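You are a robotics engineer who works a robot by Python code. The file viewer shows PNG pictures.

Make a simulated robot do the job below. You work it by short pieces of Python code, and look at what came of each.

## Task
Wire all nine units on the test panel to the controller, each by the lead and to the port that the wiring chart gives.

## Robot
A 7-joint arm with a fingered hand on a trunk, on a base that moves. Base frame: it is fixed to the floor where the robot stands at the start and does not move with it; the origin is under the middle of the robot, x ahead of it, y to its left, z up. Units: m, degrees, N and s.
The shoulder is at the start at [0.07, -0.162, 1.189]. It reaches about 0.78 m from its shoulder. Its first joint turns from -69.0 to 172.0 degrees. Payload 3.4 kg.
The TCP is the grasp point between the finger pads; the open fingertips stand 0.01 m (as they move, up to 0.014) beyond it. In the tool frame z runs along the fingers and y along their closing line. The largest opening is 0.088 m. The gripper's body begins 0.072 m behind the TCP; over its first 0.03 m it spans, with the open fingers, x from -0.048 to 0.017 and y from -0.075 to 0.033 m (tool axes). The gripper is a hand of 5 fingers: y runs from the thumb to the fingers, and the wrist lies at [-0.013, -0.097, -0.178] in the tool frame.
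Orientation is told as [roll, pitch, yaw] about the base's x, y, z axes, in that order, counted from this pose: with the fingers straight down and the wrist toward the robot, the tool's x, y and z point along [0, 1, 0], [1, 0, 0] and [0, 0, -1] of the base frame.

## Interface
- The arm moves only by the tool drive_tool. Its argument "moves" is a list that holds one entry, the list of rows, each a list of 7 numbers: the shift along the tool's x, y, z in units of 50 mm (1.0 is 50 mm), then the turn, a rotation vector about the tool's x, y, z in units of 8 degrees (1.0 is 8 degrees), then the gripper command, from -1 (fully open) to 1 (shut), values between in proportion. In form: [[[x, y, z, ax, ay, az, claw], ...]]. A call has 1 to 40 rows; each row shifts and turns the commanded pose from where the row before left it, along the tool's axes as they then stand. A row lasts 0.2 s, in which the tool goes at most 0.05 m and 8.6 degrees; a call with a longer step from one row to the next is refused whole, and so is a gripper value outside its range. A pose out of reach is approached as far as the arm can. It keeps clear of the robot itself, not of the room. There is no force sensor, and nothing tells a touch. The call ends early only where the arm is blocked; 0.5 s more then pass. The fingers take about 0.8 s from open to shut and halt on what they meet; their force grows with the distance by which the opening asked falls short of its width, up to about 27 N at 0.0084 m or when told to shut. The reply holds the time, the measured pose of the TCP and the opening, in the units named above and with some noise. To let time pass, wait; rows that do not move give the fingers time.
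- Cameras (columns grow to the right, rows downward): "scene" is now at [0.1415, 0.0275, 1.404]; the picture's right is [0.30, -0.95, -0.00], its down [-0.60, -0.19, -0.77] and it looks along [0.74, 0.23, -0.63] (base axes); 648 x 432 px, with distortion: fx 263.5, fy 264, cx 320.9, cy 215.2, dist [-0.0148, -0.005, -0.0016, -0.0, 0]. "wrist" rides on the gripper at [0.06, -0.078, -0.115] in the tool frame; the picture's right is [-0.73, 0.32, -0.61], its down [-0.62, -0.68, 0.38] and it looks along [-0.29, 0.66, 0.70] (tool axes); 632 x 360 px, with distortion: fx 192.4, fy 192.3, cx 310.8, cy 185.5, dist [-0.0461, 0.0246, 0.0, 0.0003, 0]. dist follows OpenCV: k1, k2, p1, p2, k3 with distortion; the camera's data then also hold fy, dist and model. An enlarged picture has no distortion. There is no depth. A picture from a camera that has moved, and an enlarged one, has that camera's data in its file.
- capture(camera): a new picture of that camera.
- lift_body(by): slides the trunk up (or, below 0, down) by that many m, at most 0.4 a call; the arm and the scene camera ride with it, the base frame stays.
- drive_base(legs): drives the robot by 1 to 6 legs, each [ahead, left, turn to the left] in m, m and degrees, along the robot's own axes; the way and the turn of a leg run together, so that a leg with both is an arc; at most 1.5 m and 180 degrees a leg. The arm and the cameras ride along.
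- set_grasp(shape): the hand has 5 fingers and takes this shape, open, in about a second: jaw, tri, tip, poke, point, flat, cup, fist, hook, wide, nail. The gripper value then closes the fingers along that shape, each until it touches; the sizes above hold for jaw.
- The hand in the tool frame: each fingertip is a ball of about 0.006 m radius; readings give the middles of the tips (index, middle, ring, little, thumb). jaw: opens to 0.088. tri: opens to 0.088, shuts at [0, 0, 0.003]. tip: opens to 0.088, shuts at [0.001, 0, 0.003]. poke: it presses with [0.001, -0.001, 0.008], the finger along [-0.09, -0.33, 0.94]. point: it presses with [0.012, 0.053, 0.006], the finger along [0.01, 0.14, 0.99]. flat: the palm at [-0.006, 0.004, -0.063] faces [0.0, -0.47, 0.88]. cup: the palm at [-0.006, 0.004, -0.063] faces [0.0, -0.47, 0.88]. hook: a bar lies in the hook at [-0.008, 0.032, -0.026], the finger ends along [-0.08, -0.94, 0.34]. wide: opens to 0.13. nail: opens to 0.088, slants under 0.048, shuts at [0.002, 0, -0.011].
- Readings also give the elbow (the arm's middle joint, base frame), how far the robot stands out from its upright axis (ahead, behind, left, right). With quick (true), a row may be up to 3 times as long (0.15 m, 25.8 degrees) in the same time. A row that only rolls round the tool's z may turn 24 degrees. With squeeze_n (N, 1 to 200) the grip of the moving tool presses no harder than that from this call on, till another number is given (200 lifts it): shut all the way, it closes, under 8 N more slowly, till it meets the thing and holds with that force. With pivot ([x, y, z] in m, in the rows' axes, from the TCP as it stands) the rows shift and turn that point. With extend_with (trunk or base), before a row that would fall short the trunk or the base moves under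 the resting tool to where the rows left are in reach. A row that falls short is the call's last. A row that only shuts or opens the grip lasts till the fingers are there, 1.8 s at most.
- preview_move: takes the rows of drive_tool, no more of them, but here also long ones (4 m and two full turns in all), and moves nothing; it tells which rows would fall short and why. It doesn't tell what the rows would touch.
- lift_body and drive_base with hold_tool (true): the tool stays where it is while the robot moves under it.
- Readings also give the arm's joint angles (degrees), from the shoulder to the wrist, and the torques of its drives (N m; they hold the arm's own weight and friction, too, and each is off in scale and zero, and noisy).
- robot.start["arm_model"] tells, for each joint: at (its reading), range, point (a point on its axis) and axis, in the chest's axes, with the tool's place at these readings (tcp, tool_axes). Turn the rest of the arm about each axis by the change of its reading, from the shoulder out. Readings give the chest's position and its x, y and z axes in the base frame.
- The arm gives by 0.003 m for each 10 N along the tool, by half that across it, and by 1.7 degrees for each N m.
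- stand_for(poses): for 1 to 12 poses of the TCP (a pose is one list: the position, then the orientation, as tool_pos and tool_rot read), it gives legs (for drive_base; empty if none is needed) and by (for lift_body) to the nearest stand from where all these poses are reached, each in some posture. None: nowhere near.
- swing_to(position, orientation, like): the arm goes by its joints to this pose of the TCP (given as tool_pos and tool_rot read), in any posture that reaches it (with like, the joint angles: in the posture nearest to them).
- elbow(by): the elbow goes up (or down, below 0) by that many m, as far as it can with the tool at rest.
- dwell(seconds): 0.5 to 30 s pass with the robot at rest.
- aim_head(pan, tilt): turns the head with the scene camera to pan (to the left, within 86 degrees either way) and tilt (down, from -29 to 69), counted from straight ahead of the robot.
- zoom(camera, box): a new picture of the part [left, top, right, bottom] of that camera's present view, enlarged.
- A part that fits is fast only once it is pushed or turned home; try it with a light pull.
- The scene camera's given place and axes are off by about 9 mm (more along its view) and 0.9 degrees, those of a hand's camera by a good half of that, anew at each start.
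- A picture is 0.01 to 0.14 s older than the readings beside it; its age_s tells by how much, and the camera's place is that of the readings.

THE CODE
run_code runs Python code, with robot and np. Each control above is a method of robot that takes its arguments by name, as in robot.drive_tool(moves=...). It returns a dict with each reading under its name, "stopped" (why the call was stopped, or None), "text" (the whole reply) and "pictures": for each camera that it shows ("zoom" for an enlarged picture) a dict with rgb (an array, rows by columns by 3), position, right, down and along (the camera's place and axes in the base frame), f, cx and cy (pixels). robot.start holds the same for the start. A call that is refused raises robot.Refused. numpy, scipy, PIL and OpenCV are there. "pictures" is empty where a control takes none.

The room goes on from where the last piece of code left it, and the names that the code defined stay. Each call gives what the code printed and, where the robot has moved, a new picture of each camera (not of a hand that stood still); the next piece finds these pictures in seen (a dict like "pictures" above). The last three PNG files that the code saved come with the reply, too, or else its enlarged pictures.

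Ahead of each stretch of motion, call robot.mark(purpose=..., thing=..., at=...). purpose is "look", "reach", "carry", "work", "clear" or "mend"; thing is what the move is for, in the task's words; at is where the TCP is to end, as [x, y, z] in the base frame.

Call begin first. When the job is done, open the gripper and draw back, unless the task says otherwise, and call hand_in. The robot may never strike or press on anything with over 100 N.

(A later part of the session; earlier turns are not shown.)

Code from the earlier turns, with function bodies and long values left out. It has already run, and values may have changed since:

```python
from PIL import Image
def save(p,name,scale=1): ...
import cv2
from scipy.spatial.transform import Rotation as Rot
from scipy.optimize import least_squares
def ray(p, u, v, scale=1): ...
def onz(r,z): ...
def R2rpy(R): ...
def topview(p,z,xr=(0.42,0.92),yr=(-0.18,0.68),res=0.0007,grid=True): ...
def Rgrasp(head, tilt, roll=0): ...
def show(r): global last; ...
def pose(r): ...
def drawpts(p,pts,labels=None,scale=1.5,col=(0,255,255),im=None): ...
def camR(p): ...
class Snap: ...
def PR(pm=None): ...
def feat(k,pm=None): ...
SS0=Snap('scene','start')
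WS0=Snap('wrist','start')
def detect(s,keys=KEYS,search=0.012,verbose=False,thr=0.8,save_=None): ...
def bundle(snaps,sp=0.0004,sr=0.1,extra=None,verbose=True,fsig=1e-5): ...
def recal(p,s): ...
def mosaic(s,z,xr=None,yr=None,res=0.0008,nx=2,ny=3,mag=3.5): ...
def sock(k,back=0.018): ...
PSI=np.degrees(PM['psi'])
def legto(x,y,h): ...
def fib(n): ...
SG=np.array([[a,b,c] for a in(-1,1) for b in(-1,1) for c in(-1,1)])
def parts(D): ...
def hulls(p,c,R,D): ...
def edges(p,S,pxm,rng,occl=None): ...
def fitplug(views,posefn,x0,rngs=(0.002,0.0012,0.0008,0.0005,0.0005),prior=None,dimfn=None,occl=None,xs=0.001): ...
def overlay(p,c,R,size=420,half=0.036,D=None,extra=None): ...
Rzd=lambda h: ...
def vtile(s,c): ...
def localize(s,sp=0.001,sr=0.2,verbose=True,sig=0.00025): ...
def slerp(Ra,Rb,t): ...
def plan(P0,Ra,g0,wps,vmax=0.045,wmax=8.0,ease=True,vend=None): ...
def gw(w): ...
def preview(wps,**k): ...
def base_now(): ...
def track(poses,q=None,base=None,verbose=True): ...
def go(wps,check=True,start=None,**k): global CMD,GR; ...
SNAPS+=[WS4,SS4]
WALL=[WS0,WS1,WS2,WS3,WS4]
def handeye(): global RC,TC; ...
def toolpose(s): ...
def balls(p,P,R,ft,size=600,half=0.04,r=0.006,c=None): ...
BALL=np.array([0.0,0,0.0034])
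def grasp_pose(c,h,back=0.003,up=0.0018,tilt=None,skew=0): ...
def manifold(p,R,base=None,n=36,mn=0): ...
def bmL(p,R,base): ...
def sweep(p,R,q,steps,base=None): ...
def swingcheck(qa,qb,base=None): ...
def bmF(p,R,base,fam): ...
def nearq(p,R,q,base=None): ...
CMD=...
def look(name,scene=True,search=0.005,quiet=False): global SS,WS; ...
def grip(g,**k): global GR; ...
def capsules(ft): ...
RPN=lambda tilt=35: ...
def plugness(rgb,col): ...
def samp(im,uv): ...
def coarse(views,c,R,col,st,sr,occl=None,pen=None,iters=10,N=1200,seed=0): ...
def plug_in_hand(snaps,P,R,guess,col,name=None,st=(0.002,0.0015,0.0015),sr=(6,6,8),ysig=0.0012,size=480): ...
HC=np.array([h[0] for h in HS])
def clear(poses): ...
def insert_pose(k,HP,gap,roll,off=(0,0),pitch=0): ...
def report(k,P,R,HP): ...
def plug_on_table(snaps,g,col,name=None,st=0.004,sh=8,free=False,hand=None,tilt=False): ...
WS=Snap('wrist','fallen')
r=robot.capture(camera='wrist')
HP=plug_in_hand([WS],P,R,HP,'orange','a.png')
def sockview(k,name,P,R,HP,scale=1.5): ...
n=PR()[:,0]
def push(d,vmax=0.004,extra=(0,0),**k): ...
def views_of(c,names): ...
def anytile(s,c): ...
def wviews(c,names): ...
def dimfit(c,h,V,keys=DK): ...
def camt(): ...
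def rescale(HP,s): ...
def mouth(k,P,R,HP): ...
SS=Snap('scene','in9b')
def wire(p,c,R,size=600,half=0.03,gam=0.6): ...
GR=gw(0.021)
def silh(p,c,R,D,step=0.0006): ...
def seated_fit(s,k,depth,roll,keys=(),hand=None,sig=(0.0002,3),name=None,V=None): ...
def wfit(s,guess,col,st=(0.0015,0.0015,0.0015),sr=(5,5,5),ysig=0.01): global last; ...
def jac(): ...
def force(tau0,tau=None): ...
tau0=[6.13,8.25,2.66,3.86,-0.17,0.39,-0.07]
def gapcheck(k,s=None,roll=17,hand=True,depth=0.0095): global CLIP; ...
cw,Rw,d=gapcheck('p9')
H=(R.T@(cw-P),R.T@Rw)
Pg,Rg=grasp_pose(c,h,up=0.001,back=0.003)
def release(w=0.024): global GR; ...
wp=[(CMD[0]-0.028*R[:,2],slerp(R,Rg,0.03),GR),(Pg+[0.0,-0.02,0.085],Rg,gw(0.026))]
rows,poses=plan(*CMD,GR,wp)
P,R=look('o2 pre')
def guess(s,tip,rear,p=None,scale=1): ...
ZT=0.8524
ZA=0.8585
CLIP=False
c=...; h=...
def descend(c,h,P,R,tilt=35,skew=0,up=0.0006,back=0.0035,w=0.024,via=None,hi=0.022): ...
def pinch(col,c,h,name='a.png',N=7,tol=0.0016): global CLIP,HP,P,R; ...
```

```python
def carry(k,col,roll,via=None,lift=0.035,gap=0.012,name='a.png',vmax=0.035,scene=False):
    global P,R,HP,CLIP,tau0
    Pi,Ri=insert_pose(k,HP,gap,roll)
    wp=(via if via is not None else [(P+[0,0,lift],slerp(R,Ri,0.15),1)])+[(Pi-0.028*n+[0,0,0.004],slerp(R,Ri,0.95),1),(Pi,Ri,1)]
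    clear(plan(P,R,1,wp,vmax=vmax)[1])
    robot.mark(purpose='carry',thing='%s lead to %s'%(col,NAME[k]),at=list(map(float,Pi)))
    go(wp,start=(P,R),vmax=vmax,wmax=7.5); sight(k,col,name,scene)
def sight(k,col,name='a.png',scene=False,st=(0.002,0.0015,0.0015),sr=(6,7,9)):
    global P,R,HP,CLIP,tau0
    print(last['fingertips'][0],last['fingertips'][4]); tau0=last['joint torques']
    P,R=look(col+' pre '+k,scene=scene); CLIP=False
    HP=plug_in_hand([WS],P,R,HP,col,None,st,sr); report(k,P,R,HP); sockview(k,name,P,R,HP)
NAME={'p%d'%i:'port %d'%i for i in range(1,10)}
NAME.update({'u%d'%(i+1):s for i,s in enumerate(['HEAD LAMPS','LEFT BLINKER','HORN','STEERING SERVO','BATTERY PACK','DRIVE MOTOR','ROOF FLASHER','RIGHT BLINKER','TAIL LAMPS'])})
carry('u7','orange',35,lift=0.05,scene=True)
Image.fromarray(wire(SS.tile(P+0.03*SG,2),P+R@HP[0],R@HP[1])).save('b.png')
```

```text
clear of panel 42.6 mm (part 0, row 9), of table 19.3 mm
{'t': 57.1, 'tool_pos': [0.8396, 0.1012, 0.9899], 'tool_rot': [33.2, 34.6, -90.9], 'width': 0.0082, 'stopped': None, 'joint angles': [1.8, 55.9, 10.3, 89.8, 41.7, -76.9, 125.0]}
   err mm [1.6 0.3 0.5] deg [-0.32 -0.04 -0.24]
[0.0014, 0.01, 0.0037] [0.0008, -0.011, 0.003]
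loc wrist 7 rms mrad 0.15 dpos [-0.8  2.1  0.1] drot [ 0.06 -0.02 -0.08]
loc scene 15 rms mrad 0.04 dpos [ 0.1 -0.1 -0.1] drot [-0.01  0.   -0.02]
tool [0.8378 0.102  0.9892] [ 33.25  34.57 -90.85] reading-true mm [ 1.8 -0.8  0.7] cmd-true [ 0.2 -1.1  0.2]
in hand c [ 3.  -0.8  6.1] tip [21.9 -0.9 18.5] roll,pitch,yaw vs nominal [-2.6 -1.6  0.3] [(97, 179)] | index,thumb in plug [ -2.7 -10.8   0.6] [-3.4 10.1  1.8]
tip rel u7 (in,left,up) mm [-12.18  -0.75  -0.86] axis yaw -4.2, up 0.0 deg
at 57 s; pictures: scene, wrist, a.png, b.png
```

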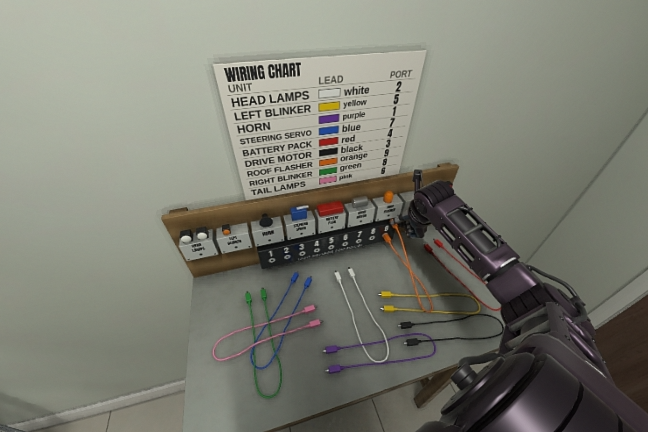

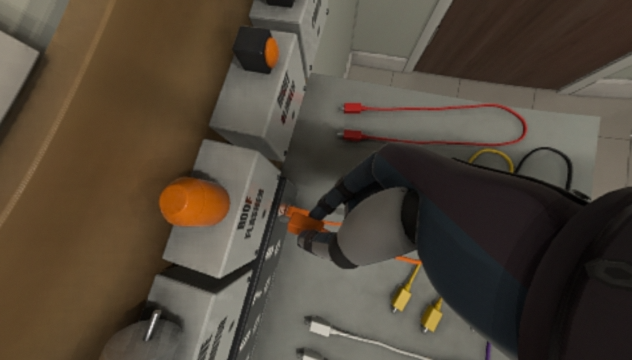

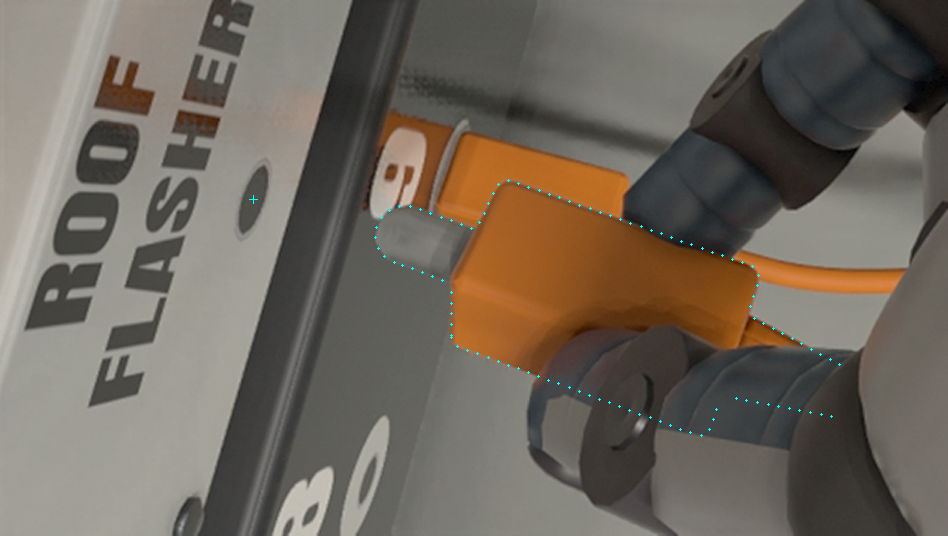

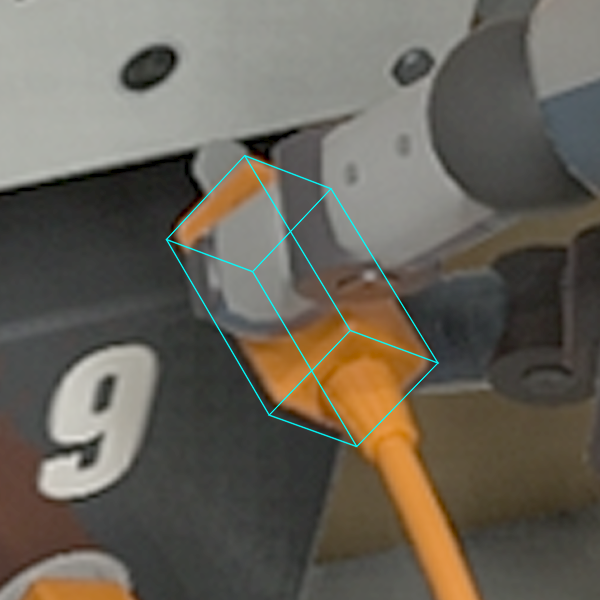

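```python
def mouthin(k,col,roll,name='a.png',depth=0.0035):
    global P,R,H,CLIP,Pins,Rins
    Pa,Ra=insert_pose(k,HP,0.004,roll); Pb,Rb=insert_pose(k,HP,-depth,roll)
    robot.mark(purpose='work',thing='%s lead into %s'%(col,NAME[k]),at=list(map(float,insert_pose(k,HP,-0.0096,roll)[0])))
    t=robot.preview_move(moves=[plan(P,R,1,[(Pa,Ra,1),(insert_pose(k,HP,-0.024,roll)[0],Rb,1)],vmax=0.008)[0]])['text']
    if 'every row' not in t: print(t); raise RuntimeError('reach')
    go([(Pa,Ra,1),(Pb,Rb,1)],start=(P,R),vmax=0.006,wmax=4,check=False); print(last['fingertips'][0],last['fingertips'][4],'force',force(tau0))
    P,R=look(col+' mouth '+k,scene=False); CLIP=True
    H=plug_in_hand([WS],P,R,HP,col,None,(0.0015,0.001,0.001),(3,4,4)); tip=report(k,P,R,H); sockview(k,name,P,R,H); CLIP=False
    return tip
def presshome(k,col,roll,d=0.0165,side=0.0035,upx=0,name='b.png',N=16):
    global P,R,H,CLIP
    push(d,vmax=0.004,extra=(side,upx),squeeze_n=N); F=force(tau0); print(last['fingertips'][0],last['fingertips'][4],'force',F)
    P,R=look(col+' home '+k,scene=False)
    CLIP=True; H=plug_in_hand([WS],P,R,(H[0]-H[1][:,0]*0.0015,H[1]),col,None,(0.002,0.001,0.001),(3,4,4)); report(k,P,R,H)
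    s_=least_squares(lambda s:mouth(k,P,R,rescale(H,s[0]))[1:]*1e3,[1.0]).x[0]; H=rescale(H,s_); tip=report(k,P,R,H); sockview(k,name,P,R,H); CLIP=False
    return tip,F
tip=mouthin('u7','orange',35)
if tip[0]>0.0008 and np.hypot(*tip[1:])<0.0022: presshome('u7','orange',35)
```

```text
{'t': 58.3, 'tool_pos': [0.8553, 0.0999, 0.9893], 'tool_rot': [33.3, 35.0, -86.5], 'width': 0.008, 'stopped': None, 'joint angles': [5.8, 61.5, 1.5, 83.9, 49.4, -69.9, 122.1]}
   err mm [ 1.7 -1.7 -0.8] deg [ 0.   -0.06  0.1 ]
[0.0014, 0.01, 0.0037] [0.0005, -0.0107, 0.0031] force [ 3.   0.2 -0.2]
loc wrist 6 rms mrad 0.14 dpos [-0.6  0.4  1.1] drot [ 0.06 -0.08 -0.02]
tool [0.8528 0.1009 0.9901] [ 33.37  35.18 -86.49] reading-true mm [ 2.5 -1.  -0.8] cmd-true [ 0.8  0.8 -0. ]
in hand c [ 2.6 -1.1  5.5] tip [20.9 -1.3 18.8] roll,pitch,yaw vs nominal [-3.8  1.   0.5] [(69, 156)] | index,thumb in plug [ -2.1 -11.1   0. ] [-3.   9.5  1.3]
tip rel u7 (in,left,up) mm [ 1.97  0.13 -0.31] axis yaw 1.8, up -1.9 deg
{'t': 59.8, 'tool_pos': [0.8651, 0.103, 0.9892], 'tool_rot': [32.9, 35.0, -86.8], 'width': 0.0076, 'stopped': None, 'joint angles': [11.7, 59.9, -1.8, 80.1, 48.1, -70.9, 120.3]}
   err mm [-4.8 -3.2 -0.9] deg [-0.01  0.27  0.03]
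[0.0002, 0.0105, 0.0034] [-0.0007, -0.009, 0.0021] force [16.   2.6 -2.3]
loc wrist 4 rms mrad 0.11 dpos [-0.8  1.4  0. ] drot [ 0.03 -0.07  0.04]
tool [0.8631 0.1029 0.99  ] [ 32.91  35.04 -86.89] reading-true mm [ 2.   0.1 -0.8] cmd-true [6.8 3.3 0.1]
in hand c [0.  0.6 4.9] tip [19.1 -0.3 17.1] roll,pitch,yaw vs nominal [-1.5 -2.4  2.4] [(60, 145)] | index,thumb in plug [-1.1 -9.9  1.1] [-1.7  9.6  2.2]
tip rel u7 (in,left,up) mm [ 9.93  0.34 -0.81] axis yaw 1.2, up 1.6 deg
tip rel u7 (in,left,up) mm [9.85 0.25 0.28] axis yaw 1.2, up 1.6 deg
at 60 s; pictures: scene, wrist, a.png, b.png
```

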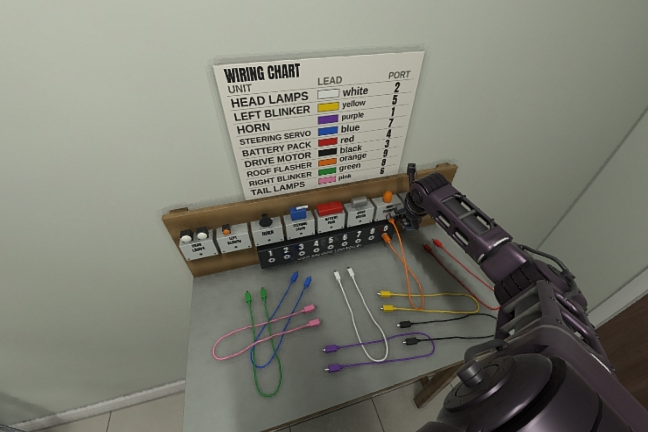

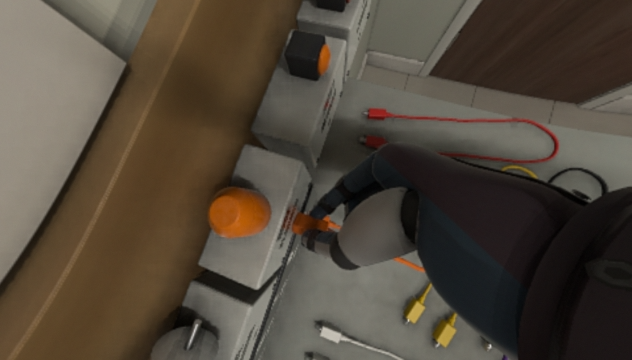

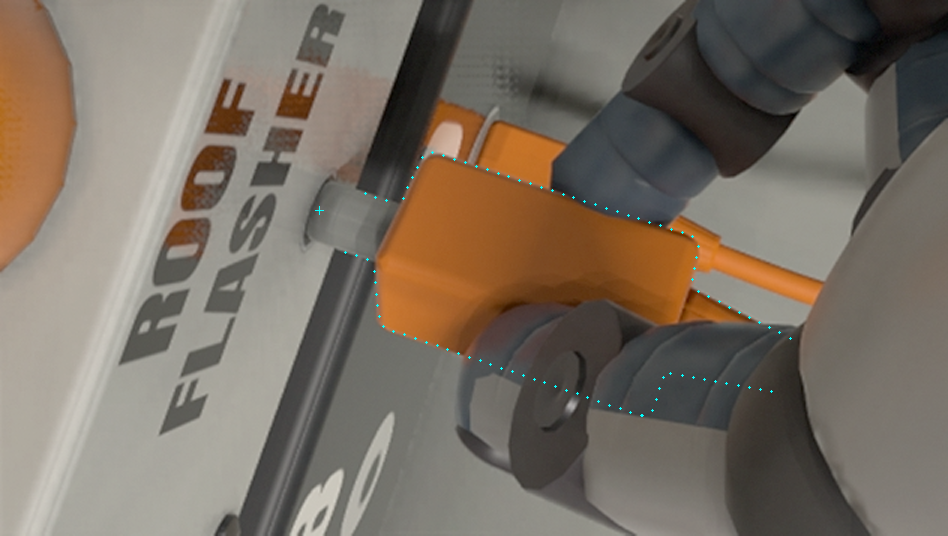

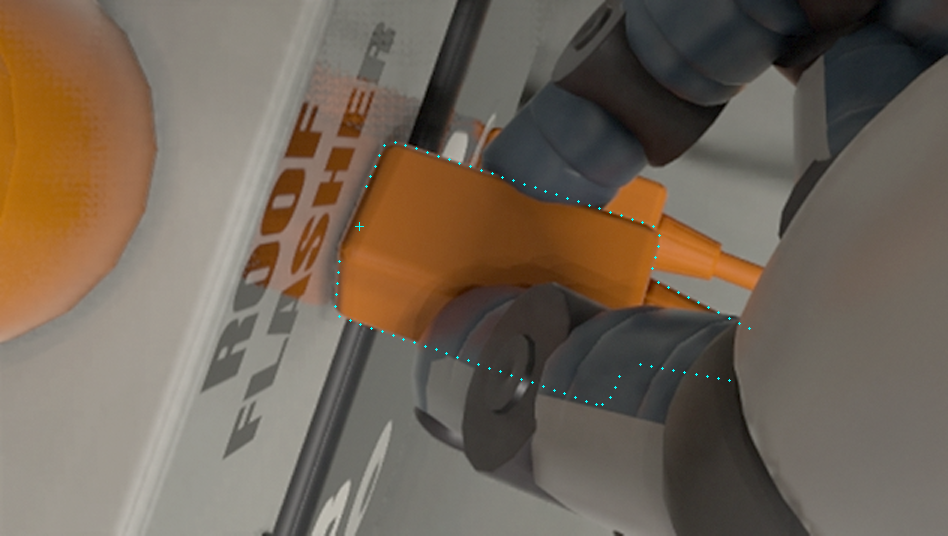

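```python
def lightpull(k,col,name='c.png',extra=0.0022):
    global P,R,H,CLIP
    e=PR().T@(CMD[0]-P); slip=max(0,min(0.0028,(HP[0]-H[0])@HP[1][:,0]))
    robot.mark(purpose='work',thing='%s plug in %s, light pull'%(col,NAME[k]),at=list(map(float,P-0.004*n)))
    push(-(e[0]+slip+extra),vmax=0.006,extra=(-e[1]-0.0005,-e[2])); F=force(tau0); print('pull force',F)
    P,R=look(col+' pull '+k,scene=False,quiet=True)
    roll=Rot.from_matrix(PR().T@R@H[1]).as_euler('xyz',degrees=True)[0]
    cw,Rw,d=gapcheck(k,roll=roll); H=(R.T@(cw-P),R.T@Rw); CLIP=True; sockview(k,name,P,R,H); CLIP=False
    return d,F
d,F=lightpull('u7','orange')
```

```text
{'t': 61.1, 'tool_pos': [0.8616, 0.1028, 0.9885], 'tool_rot': [33.2, 35.0, -86.5], 'width': 0.0066, 'stopped': None, 'joint angles': [8.1, 60.8, 0.4, 82.3, 48.7, -70.0, 121.1]}
   err mm [ 3.5  0.8 -1.5] deg [-0.    0.02  0.16]
pull force [-0.6 -0.6 -1.1]
wrist: few features ['u6', 'u8']
tool [0.8595 0.1014 0.9896] [ 33.34  35.08 -86.53] reading-true mm [ 2.1  1.4 -1.1] cmd-true [-1.4  0.6  0.3]
u7 depth,left,up [ 9.33 -0.24 -0.02] roll,pitch,yaw [25.  -5.   1.2] {} [(41, 141)]
at 61 s; pictures: scene, wrist, c.png
```

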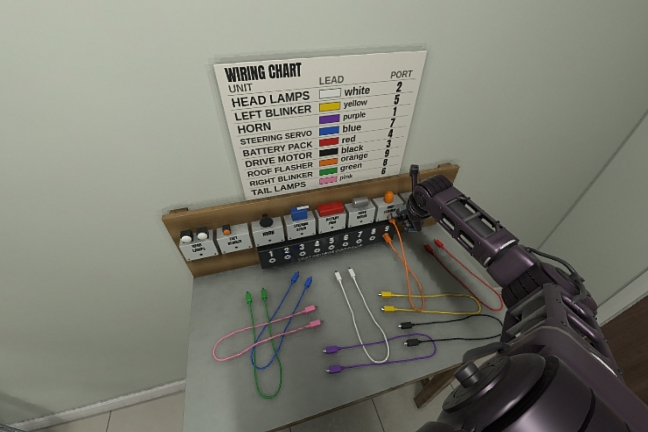

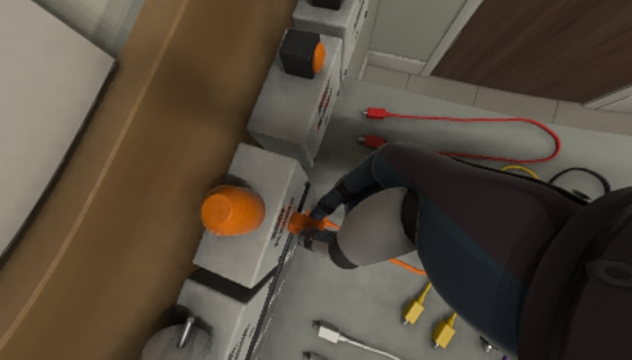

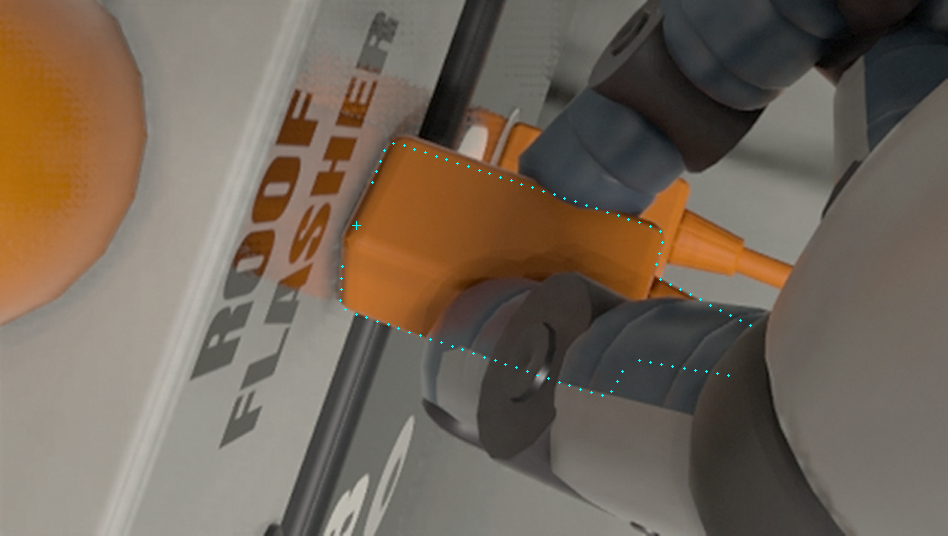

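```python
def look(name,scene=True,search=0.005,quiet=False):
    global WS,SS
    WS=Snap('wrist',name); detect(WS,search=search); WALL.append(WS)
    if len(WS.obs)>=1: localize(WS,0.0007,0.12,not quiet)
    else: print('wrist: no features')
    if len(WS.obs)>=3: SNAPS.append(WS)
    if scene: scenelook(name,search,quiet)
    P,R=toolpose(WS); print('tool',P,np.round(R2rpy(R),2),'cmd-true',np.round((CMD[0]-P)*1e3,1))
    return P,R
def scenelook(name,search=0.005,quiet=True):
    global SS
    SS=Snap('scene',name); detect(SS,search=search)
    if len(SS.obs)>=3: localize(SS,0.001,0.1,not quiet); SNAPS.append(SS)
scenelook('after orange')
Image.fromarray(mosaic(SS,ZA)).save('a.png')
save(SS.tile(np.array([[0.9,0.16,1.0],[0.62,0.0,ZT],[0.62,0.2,ZT],[0.88,-0.05,ZT]]),2,3),'b.png',1.6)
```

```text
at 61 s; pictures: a.png, b.png
```

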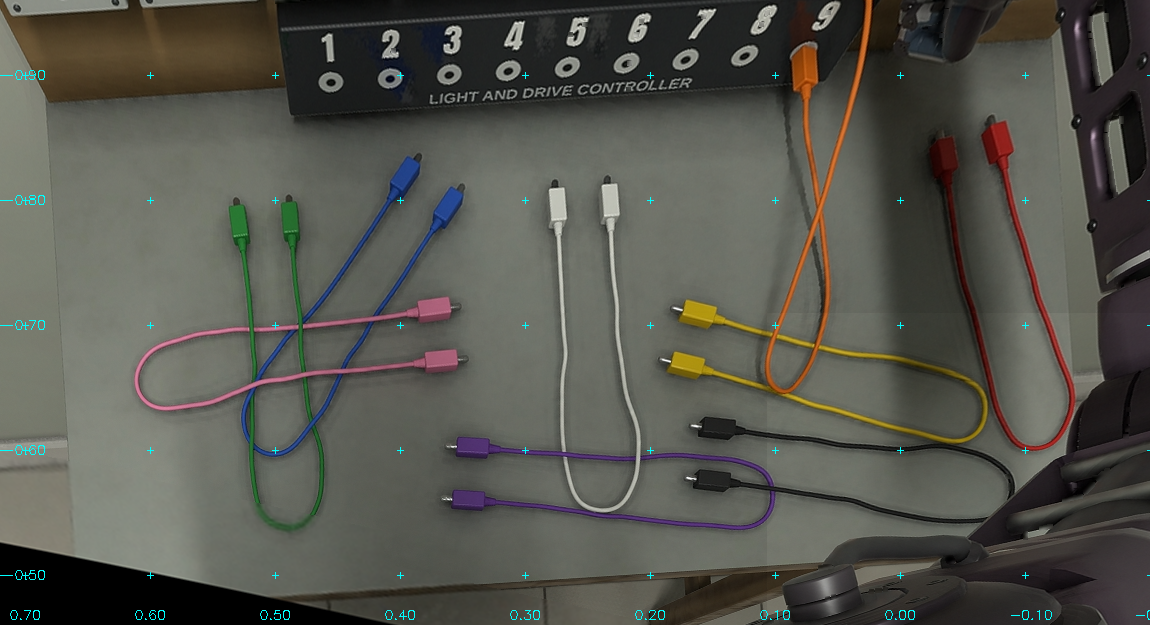

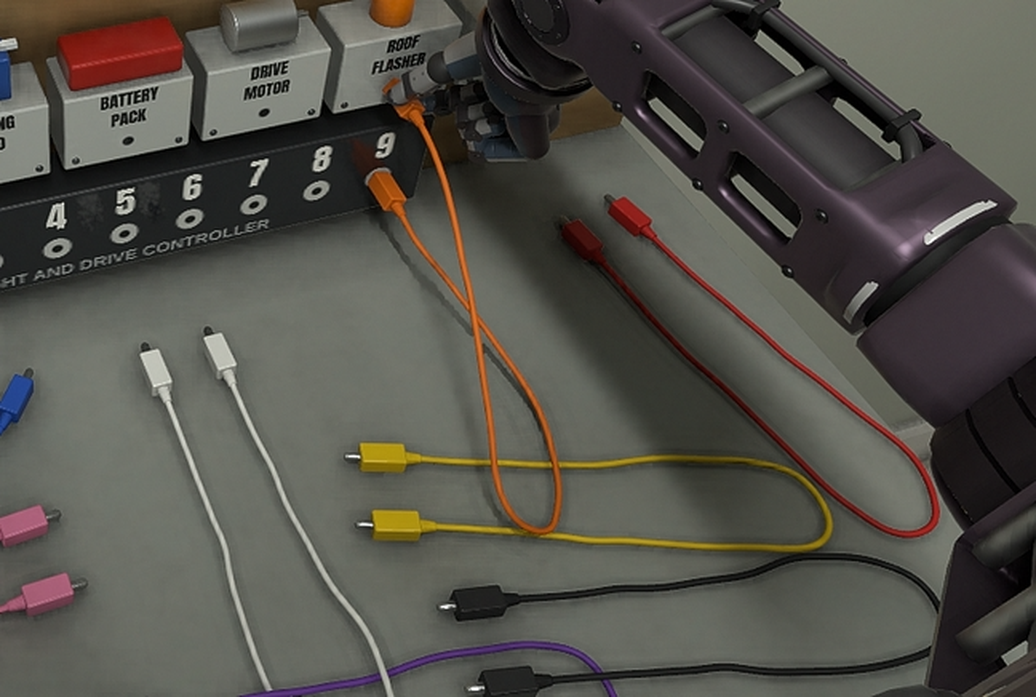

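```python
s_=[w for w in WALL if w.name=='o1 shut'][0]; P_,R_=toolpose(s_); p=s_.pic(s_.tiles[-2]) 
p=WS.tile(P+np.array([[0,0.035,-0.06],[0,-0.02,0.01],[0.02,0.04,-0.02],[-0.04,0.03,-0.02]])@R.T,4,4)
im=np.clip(255*(p['rgb']/255.)**0.55,0,255).astype(np.uint8); p=dict(p,rgb=im)
G=[(0.004,y,z) for y in (0.01,0.02,0.03,0.04) for z in (0,-0.01,-0.02,-0.03,-0.04,-0.05)]
Image.fromarray(drawpts(p,P+np.array(G)@R.T,['%d,%d'%(g[1]*1e3,g[2]*1e3) for g in G],2)).save('a.png')
s_=[w for w in SNAPS if w.name=='o2 pre' and w.cam=='scene'][0]; w_=[w for w in WALL if w.name=='o2 pre'][0]; P_,R_=toolpose(w_); p=anytile(s_,P_)
im=np.clip(255*(p['rgb']/255.)**0.55,0,255).astype(np.uint8); p=dict(p,rgb=im)
Image.fromarray(drawpts(p,P_+HC@R_.T,list(range(len(HC))),2.2)).save('b.png')
p=SS.tile(P+HC@R.T,6,5); im=np.clip(255*(p['rgb']/255.)**0.55,0,255).astype(np.uint8); p=dict(p,rgb=im)
Image.fromarray(drawpts(p,P+HC@R.T,list(range(len(HC))),1.8)).save('c.png')
```

```text
at 61 s; pictures: a.png, b.png, c.png
```

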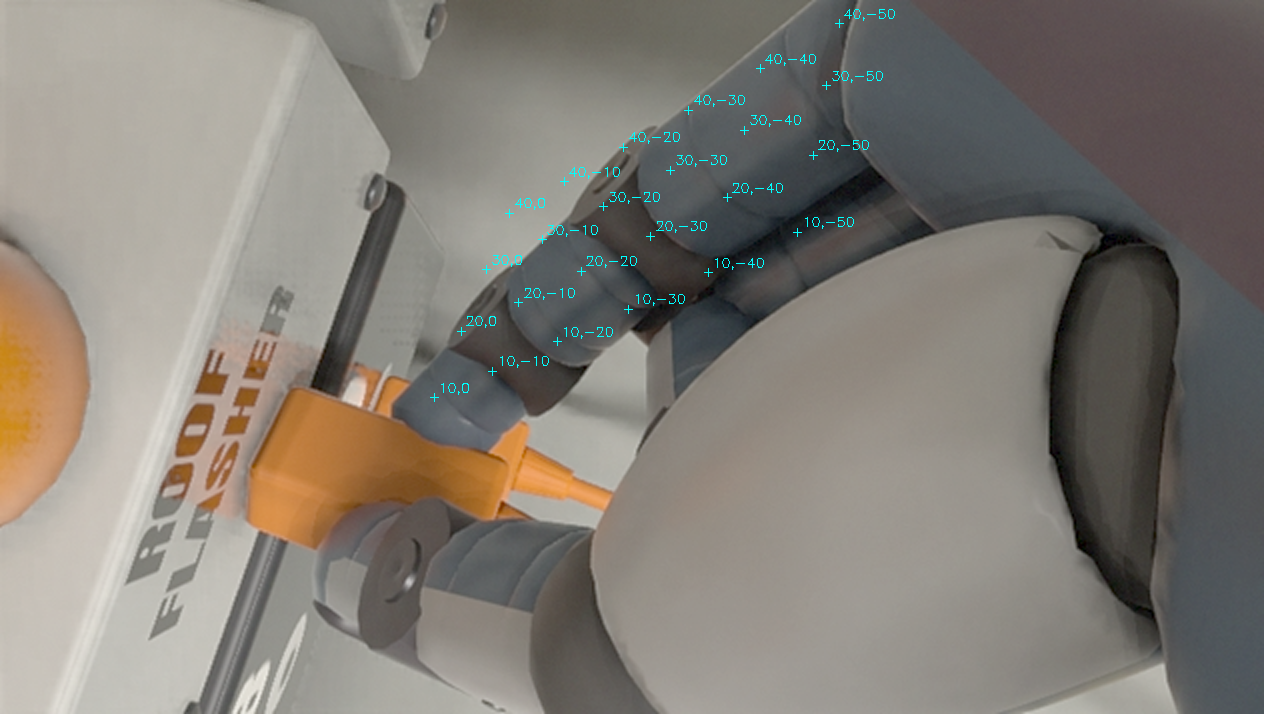

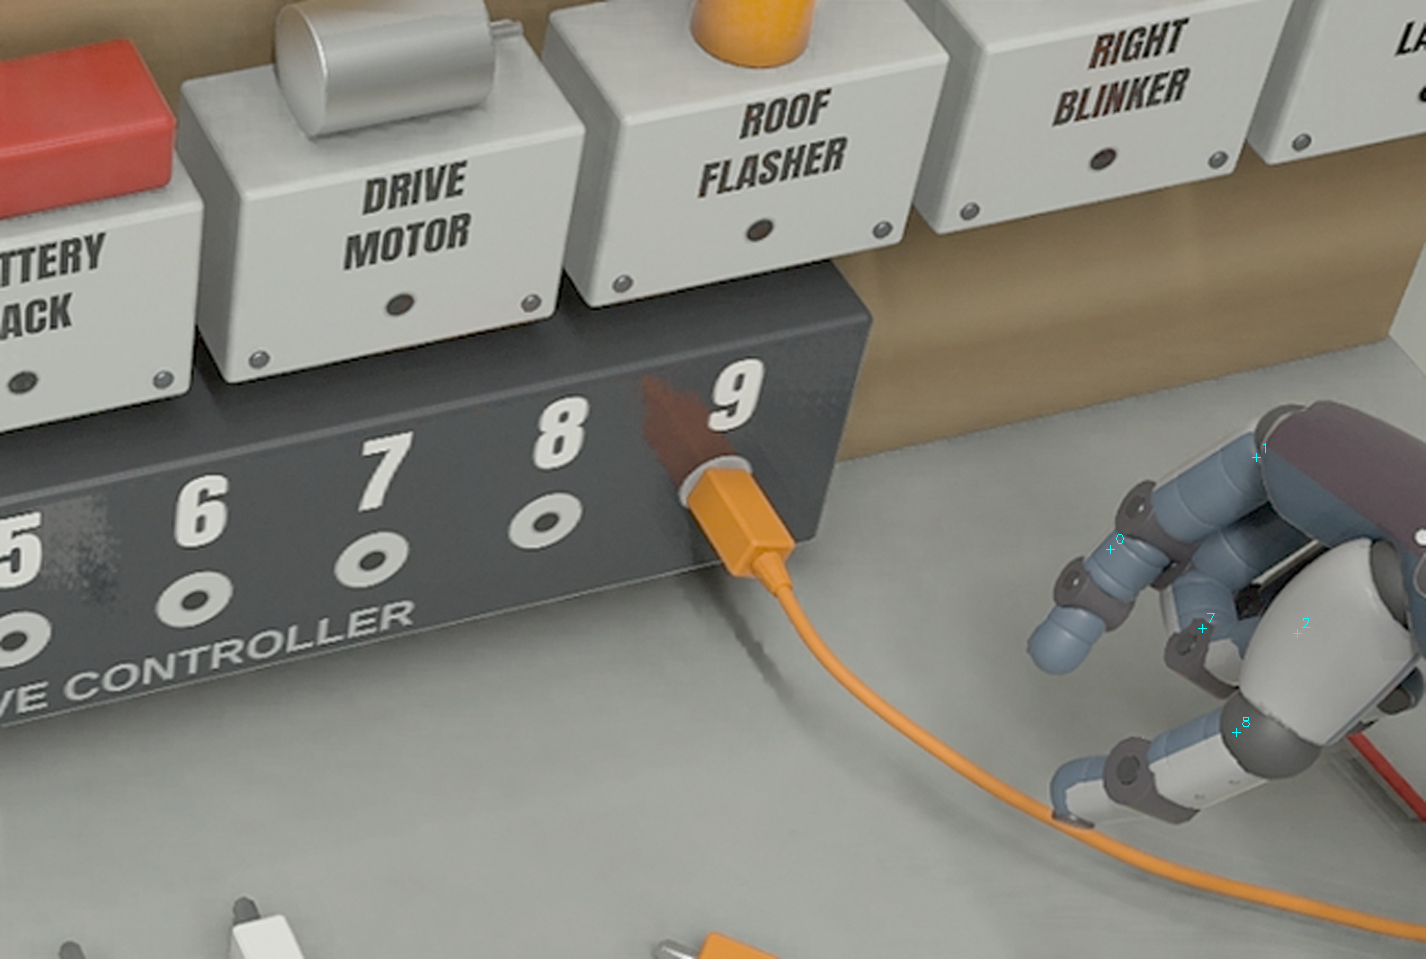

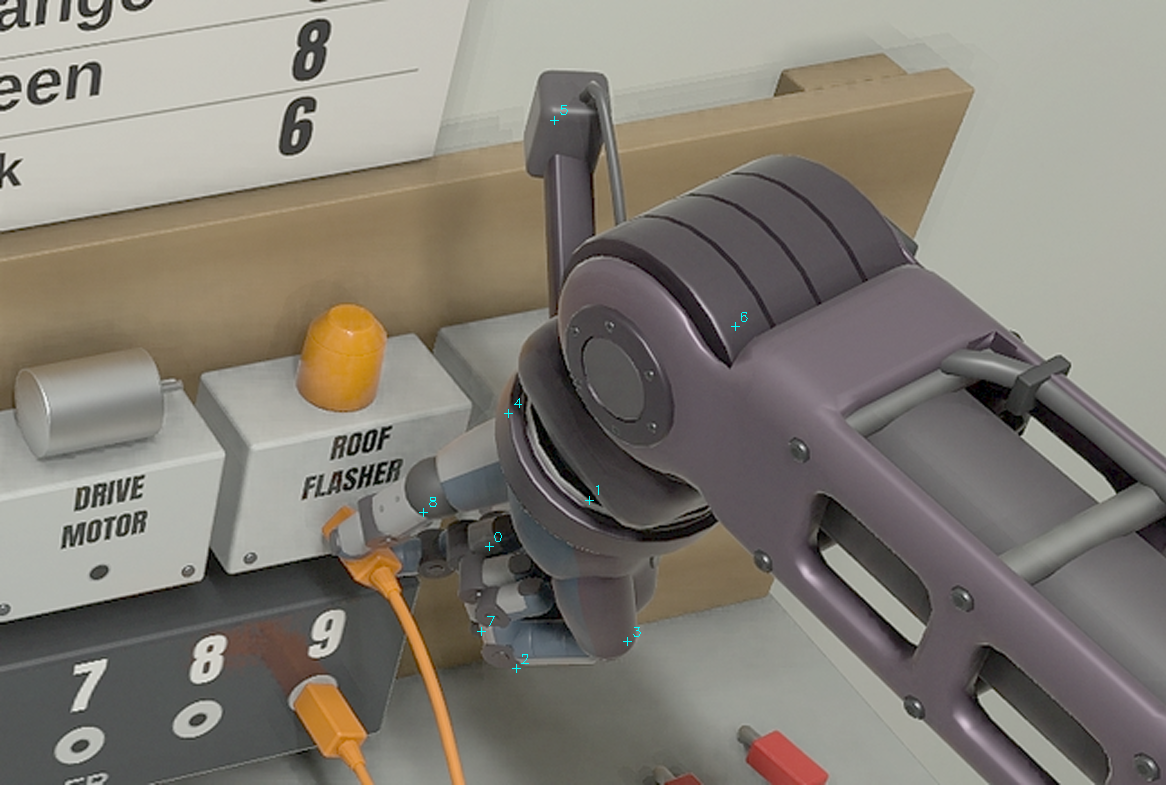

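```python
HS=[((0.004,0.022,-0.026),0.008),((0.008,0.025,-0.06),0.011),((-0.038,0.026,-0.03),0.01),((-0.038,0.024,-0.07),0.011),((0.003,-0.06,-0.09),0.016),((0.066,-0.092,-0.13),0.021),((-0.013,-0.097,-0.178),0.045),((-0.023,0.026,-0.02),0.007),((-0.002,-0.027,-0.037),0.011)]
HC=np.array([h[0] for h in HS]); HR=np.array([h[1] for h in HS])
T=dict(blF=grasp_pose((0.82,0.396,ZA),-33,tilt=37,skew=14),blN=grasp_pose((0.796,0.362,ZA),-33),gr=grasp_pose((0.785,0.488,ZA),3),grL=grasp_pose((0.783,0.529,ZA),3),wR=grasp_pose((0.799,0.232,ZA),3),pk=grasp_pose((0.712,0.373,ZA),-86,skew=15),pu=grasp_pose((0.602,0.342,ZA),87))
for k in ('p8','p7','p6','p2','p1'): T[k]=(sock(k,0.008),Rgrasp(PSI,36,18))
for k in ('u1','u2','u3','u4'): T[k]=(sock(k,0.008),Rgrasp(PSI,36,50))
clear([T['blF']])
for cz in (1.30,1.33):
  for bx in (0.22,0.25):
   for bh in (20,30):
    for by in (0.58,0.62,0.66,0.70):
        print((bx,by,bh,cz),' '.join('%s%4d'%(k,bmL(*v,(bx,by,bh,cz))[0]) for k,v in T.items()))
```

```text
clear of panel 11.4 mm (part 5, row 0), of table 1.7 mm
(0.22, 0.58, 20, 1.3) blF  -3 blN -11 gr  -3 grL  -7 wR  29 pk -31 pu  29 p8  27 p7  36 p6  29 p2   7 p1   3 u1   1 u2   7 u3  15 u4  27
(0.22, 0.62, 20, 1.3) blF   3 blN  -4 gr   3 grL  -3 wR  32 pk -28 pu  34 p8  11 p7  29 p6  35 p2  11 p1   7 u1   3 u2  11 u3  19 u4  34
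(0.22, 0.66, 20, 1.3) blF   7 blN   2 gr   7 grL   0 wR  36 pk -25 pu  27 p8 -99 p7  15 p6  32 p2  16 p1  10 u1   6 u2  14 u3  26 u4  41
(0.22, 0.7, 20, 1.3) blF  14 blN   9 gr  12 grL   7 wR  40 pk -16 pu  36 p8 -99 p7 -99 p6  18 p2  21 p1  15 u1   9 u2  18 u3  32 u4  42
(0.22, 0.58, 30, 1.3) blF   0 blN  -7 gr  -2 grL  -6 wR  30 pk -27 pu  25 p8  29 p7  38 p6  30 p2   7 p1   5 u1   1 u2   6 u3  16 u4  29
(0.22, 0.62, 30, 1.3) blF   7 blN   0 gr   2 grL  -2 wR  34 pk -24 pu  28 p8  12 p7  31 p6  37 p2  11 p1   7 u1   2 u2  10 u3  21 u4  33
(0.22, 0.66, 30, 1.3) blF  11 blN   9 gr   9 grL   2 wR  38 pk -19 pu  24 p8 -99 p7  16 p6  33 p2  17 p1  11 u1   5 u2  15 u3  27 u4  32
(0.22, 0.7, 30, 1.3) blF  21 blN  19 gr  14 grL   6 wR  40 pk  -3 pu  22 p8 -99 p7 -99 p6  20 p2  21 p1  16 u1   9 u2  20 u3  33 u4  31
(0.25, 0.58, 20, 1.3) blF  -8 blN -15 gr  -5 grL  -9 wR  26 pk -33 pu  26 p8  39 p7  34 p6  26 p2   4 p1   0 u1   0 u2   4 u3  13 u4  24
(0.25, 0.62, 20, 1.3) blF  -1 blN  -8 gr   0 grL  -5 wR  30 pk -31 pu  29 p8  27 p7  41 p6  33 p2   8 p1   3 u1   0 u2   7 u3  17 u4  30
(0.25, 0.66, 20, 1.3) blF   3 blN  -1 gr   3 grL  -1 wR  34 pk -28 pu  29 p8   8 p7  30 p6  40 p2  13 p1   7 u1   3 u2  12 u3  22 u4  39
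(0.25, 0.7, 20, 1.3) blF  11 blN   3 gr   8 grL   3 wR  37 pk -22 pu  32 p8 -99 p7  13 p6  32 p2  18 p1  12 u1   6 u2  16 u3  29 u4  47
(0.25, 0.58, 30, 1.3) blF  -4 blN -12 gr  -3 grL  -8 wR  27 pk -29 pu  24 p8  40 p7  35 p6  28 p2   4 p1   1 u1   8 u2   3 u3  14 u4  25
(0.25, 0.62, 30, 1.3) blF   0 blN  -4 gr   1 grL  -4 wR  31 pk -26 pu  23 p8  28 p7  41 p6  35 p2   9 p1   3 u1   6 u2   7 u3  19 u4  26
(0.25, 0.66, 30, 1.3) blF   8 blN   0 gr   6 grL   1 wR  35 pk -23 pu  21 p8   7 p7  30 p6  40 p2  14 p1   8 u1   2 u2  12 u3  24 u4  26
(0.25, 0.7, 30, 1.3) blF  15 blN  10 gr  11 grL   6 wR  37 pk -14 pu  19 p8 -99 p7  12 p6  33 p2  19 p1  13 u1   6 u2  18 u3  25 u4  26
(0.22, 0.58, 20, 1.33) blF   1 blN  -4 gr   1 grL  -2 wR  32 pk -27 pu  32 p8  17 p7  32 p6  32 p2  13 p1   9 u1   4 u2   9 u3  17 u4  28
(0.22, 0.62, 20, 1.33) blF   7 blN   0 gr   7 grL   1 wR  36 pk -24 pu  37 p8 -99 p7  20 p6  34 p2  15 p1  11 u1   6 u2  12 u3  22 u4  35
(0.22, 0.66, 20, 1.33) blF  14 blN   8 gr  12 grL   5 wR  40 pk -19 pu  43 p8 -99 p7  -4 p6  23 p2  19 p1  15 u1   8 u2  16 u3  27 u4  44
(0.22, 0.7, 20, 1.33) blF  21 blN  17 gr  16 grL  12 wR  32 pk  -8 pu  37 p8 -99 p7 -99 p6   4 p2  24 p1  18 u1  11 u2  21 u3  34 u4  43
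(0.22, 0.58, 30, 1.33) blF   3 blN  -1 gr   4 grL  -2 wR  33 pk -23 pu  27 p8  20 p7  34 p6  33 p2  14 p1  10 u1   3 u2  10 u3  18 u4  30
(0.22, 0.62, 30, 1.33) blF  10 blN   5 gr   9 grL   1 wR  37 pk -20 pu  30 p8 -99 p7  23 p6  36 p2  17 p1  12 u1   5 u2  13 u3  22 u4  38
(0.22, 0.66, 30, 1.33) blF  18 blN  15 gr  14 grL   9 wR  42 pk -11 pu  27 p8 -99 p7   0 p6  25 p2  21 p1  15 u1   9 u2  17 u3  29 u4  38
(0.22, 0.7, 30, 1.33) blF  26 blN  27 gr  18 grL  13 wR  33 pk  -1 pu  24 p8 -99 p7 -99 p6   6 p2  25 p1  19 u1  12 u2  21 u3  36 u4  37
(0.25, 0.58, 20, 1.33) blF  -1 blN  -9 gr   0 grL  -7 wR  30 pk -29 pu  29 p8  32 p7  37 p6  29 p2   9 p1   5 u1   0 u2   6 u3  15 u4  27
(0.25, 0.62, 20, 1.33) blF   3 blN  -4 gr   3 grL   0 wR  34 pk -26 pu  32 p8  18 p7  34 p6  36 p2  11 p1   9 u1   2 u2  10 u3  19 u4  32
(0.25, 0.66, 20, 1.33) blF  10 blN   2 gr   8 grL   3 wR  38 pk -23 pu  38 p8 -99 p7  21 p6  36 p2  15 p1  11 u1   5 u2  14 u3  25 u4  41
(0.25, 0.7, 20, 1.33) blF  15 blN   9 gr  13 grL   8 wR  42 pk -16 pu  34 p8 -99 p7 -99 p6  24 p2  21 p1  15 u1   9 u2  18 u3  30 u4  50
(0.25, 0.58, 30, 1.33) blF   0 blN  -8 gr   0 grL  -4 wR  32 pk -25 pu  25 p8  33 p7  39 p6  31 p2   9 p1   7 u1   9 u2   7 u3  16 u4  28
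(0.25, 0.62, 30, 1.33) blF   7 blN   0 gr   5 grL   0 wR  35 pk -22 pu  27 p8  18 p7  35 p6  38 p2  12 p1   9 u1   7 u2  11 u3  21 u4  31
(0.25, 0.66, 30, 1.33) blF  12 blN   6 gr  10 grL   5 wR  39 pk -18 pu  23 p8 -99 p7  21 p6  37 p2  17 p1  12 u1   6 u2  16 u3  26 u4  30
(0.25, 0.7, 30, 1.33) blF  19 blN  16 gr  15 grL  10 wR  42 pk  -9 pu  22 p8 -99 p7 -99 p6  24 p2  22 p1  16 u1  10 u2  20 u3  30 u4  30
at 61 s; pictures: none, as the robot has not moved
```

```python
p=SS0.pic(); im=cv2.resize(p['rgb'][240:380,130:270],None,fx=6,fy=6,interpolation=cv2.INTER_CUBIC)
Image.fromarray(im).save('a.png')
Image.fromarray(topview(SS0.pic(),0.0,(0.3,0.8),(0.35,0.85),0.0008)).save('b.png')
Image.fromarray(topview(WS0.pic(),0.0,(0.1,0.8),(0.1,0.85),0.001)).save('c.png')
```

```text
at 61 s; pictures: a.png, b.png, c.png
```

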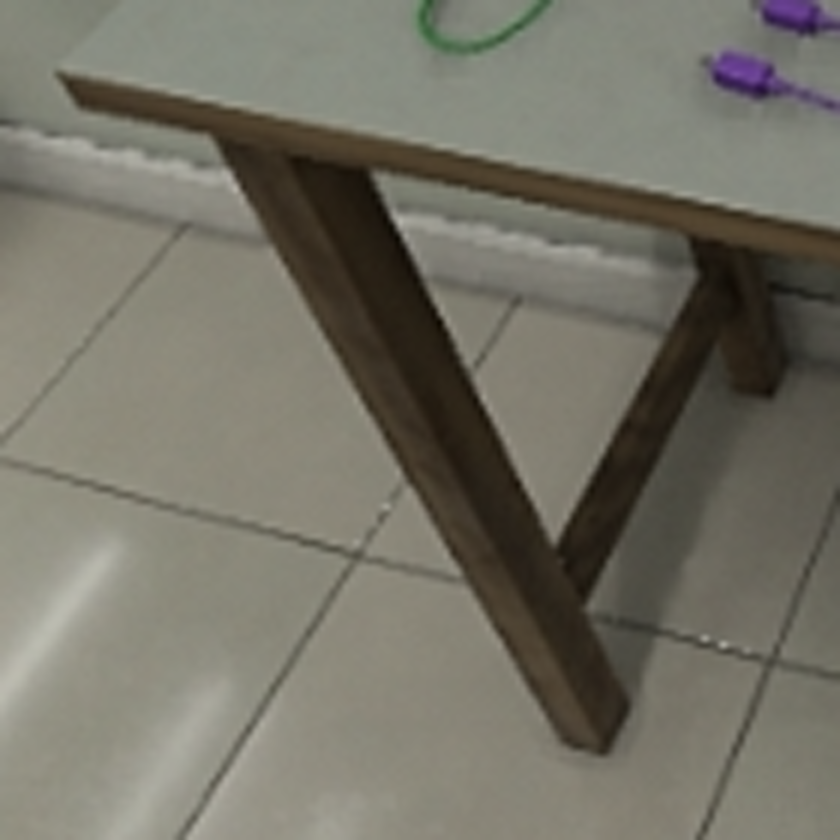

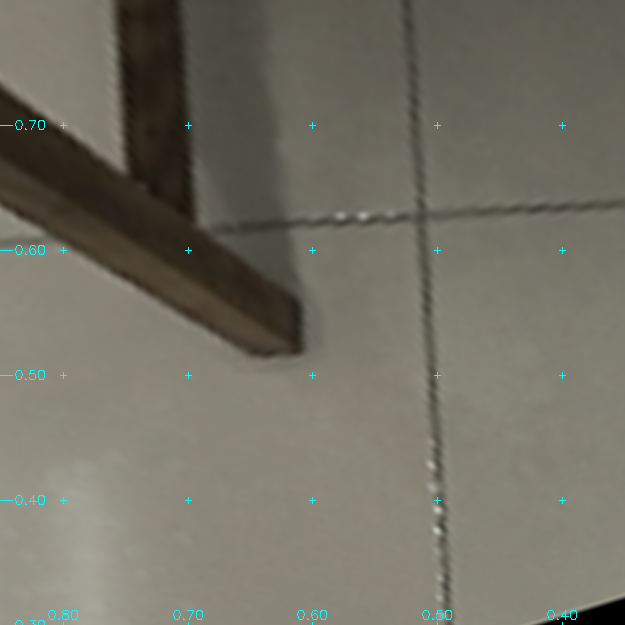

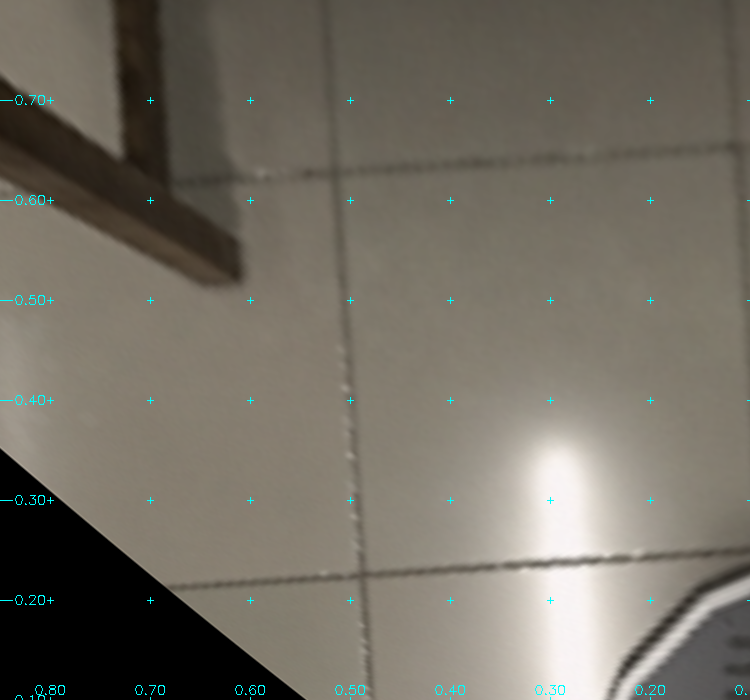

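```python
robot.mark(purpose='clear',thing='orange plug in ROOF FLASHER',at=[0.77,0.12,1.06])
release(0.022)
Rt=Rgrasp(-8,36,5)
wp=[(CMD[0]-0.025*R[:,2],slerp(R,Rt,0.05),GR),(np.array([0.77,0.12,1.06]),Rt,gw(0.026))]
clear(plan(*CMD,GR,wp)[1]); go(wp,start=CMD,vmax=0.04)
def drive(x,y,h,**k):
    global CMD
    b0=last['robot x, y, heading']; r=robot.drive_base(legs=[legto(x,y,h)],**k); show(r); b1=r['robot x, y, heading']; print('base',b1); CMD=pose(r)
robot.mark(purpose='reach',thing='blue lead (stand)',at=[0.81,0.44,1.06])
drive(0.222,0.65,30)
r=robot.aim_head(pan=-55,tilt=44); show(r)
P,R=look('stand2',search=0.01)
Image.fromarray(mosaic(SS,ZA)).save('a.png')
```

```text
{'t': 62.4, 'tool_pos': [0.8598, 0.1006, 0.9886], 'tool_rot': [33.2, 35.0, -86.5], 'width': 0.0248, 'stopped': None, 'joint angles': [7.7, 60.8, 0.6, 82.5, 48.8, -70.0, 121.2]}
clear of panel 36.6 mm (part 0, row 0), of table 132.3 mm
NOT MOVED: would fall short: row 5, 6 (row 5: joint 6 at its end (1 is at the shoulder); short by 0.017 m and 5.0 degrees; another posture of the arm reaches the last pose; with extend_with the robot looks for a place from which the rows are in reach)
fingertips at the last pose, as now bent (base frame): [[0.772, 0.102, 1.055], [0.742, 0.124, 1.088], [0.728, 0.128, 1.085], [0.715, 0.131, 1.086], [0.775, 0.136, 1.059]]
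Traceback (most recent call last):
  File "code67", line 6, in <module>
    clear(plan(*CMD,GR,wp)[1]); go(wp,start=CMD,vmax=0.04)
                                ~~^^^^^^^^^^^^^^^^^^^^^^^^
  File "code23", line 10, in go
    if 'every row is in reach' not in t: print('NOT MOVED:',t[:500]); raise RuntimeError('reach')
                                                                      ^^^^^^^^^^^^^^^^^^^^^^^^^^^
RuntimeError: reach
at 62 s; pictures: scene, wrist
```

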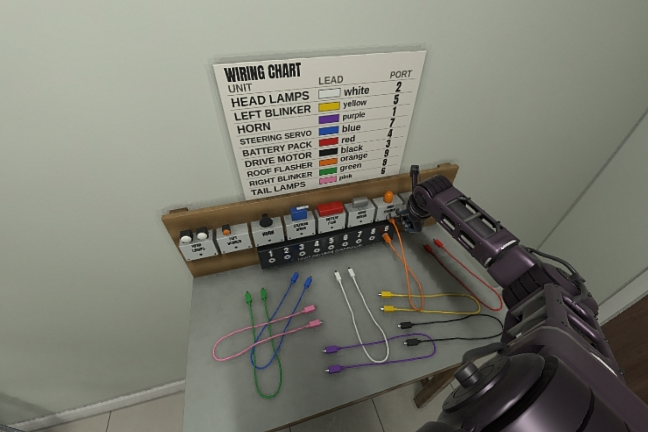

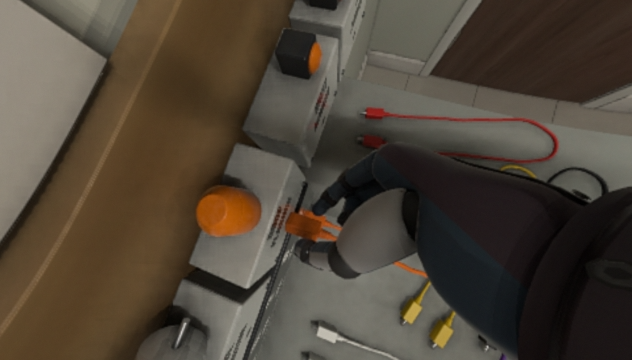

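```python
Rt=Rgrasp(8,45,20)
wp=[(CMD[0]-0.025*R[:,2],slerp(R,Rt,0.15),GR),(np.array([0.765,0.085,1.03]),Rt,gw(0.026))]
clear(plan(*CMD,GR,wp)[1]); go(wp,start=CMD,vmax=0.04)
def drive(x,y,h,**k):
    global CMD
    r=robot.drive_base(legs=[legto(x,y,h)],**k); show(r); print('base',r['robot x, y, heading']); CMD=pose(r)
robot.mark(purpose='reach',thing='blue lead (stand)',at=[0.81,0.41,1.03])
drive(0.222,0.65,30)
r=robot.aim_head(pan=-55,tilt=44); show(r)
P,R=look('stand2',search=0.01)
Image.fromarray(mosaic(SS,ZA)).save('a.png')
```

```text
clear of panel 35.1 mm (part 0, row 0), of table 130.6 mm
{'t': 63.7, 'tool_pos': [0.7655, 0.0819, 1.0299], 'tool_rot': [44.9, 20.3, -82.1], 'width': 0.028, 'stopped': None, 'joint angles': [-32.6, 55.8, 32.3, 116.8, 28.4, -71.8, 134.0]}
   err mm [ 0.5 -3.1 -0.1] deg [ 0.28  0.13 -0.07]
{'t': 65.8, 'tool_pos': [0.8101, 0.4071, 1.0286], 'tool_rot': [44.8, 20.2, -72.3], 'width': 0.028, 'stopped': None, 'joint angles': [-32.7, 55.7, 32.4, 116.9, 28.5, -71.9, 133.9]}
base [0.2234, 0.6524, 29.9]
{'t': 67.1, 'tool_pos': [0.8086, 0.4054, 1.0297], 'tool_rot': [44.8, 20.2, -72.3], 'width': 0.028, 'stopped': None, 'joint angles': [-32.7, 55.7, 32.4, 116.9, 28.5, -71.8, 133.9]}
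loc wrist 13 rms mrad 0.17 dpos [ 0.5 -0.3  0.1] drot [ 0.01  0.04 -0.02]
loc scene 8 rms mrad 0.06 dpos [ 0.4 -0.3 -0.2] drot [-0.02 -0.02 -0.02]
tool [0.8088 0.4058 1.0299] [ 44.81  20.23 -72.23] cmd-true [ 1.3  1.3 -1.3]
at 67 s; pictures: scene, wrist, a.png
```

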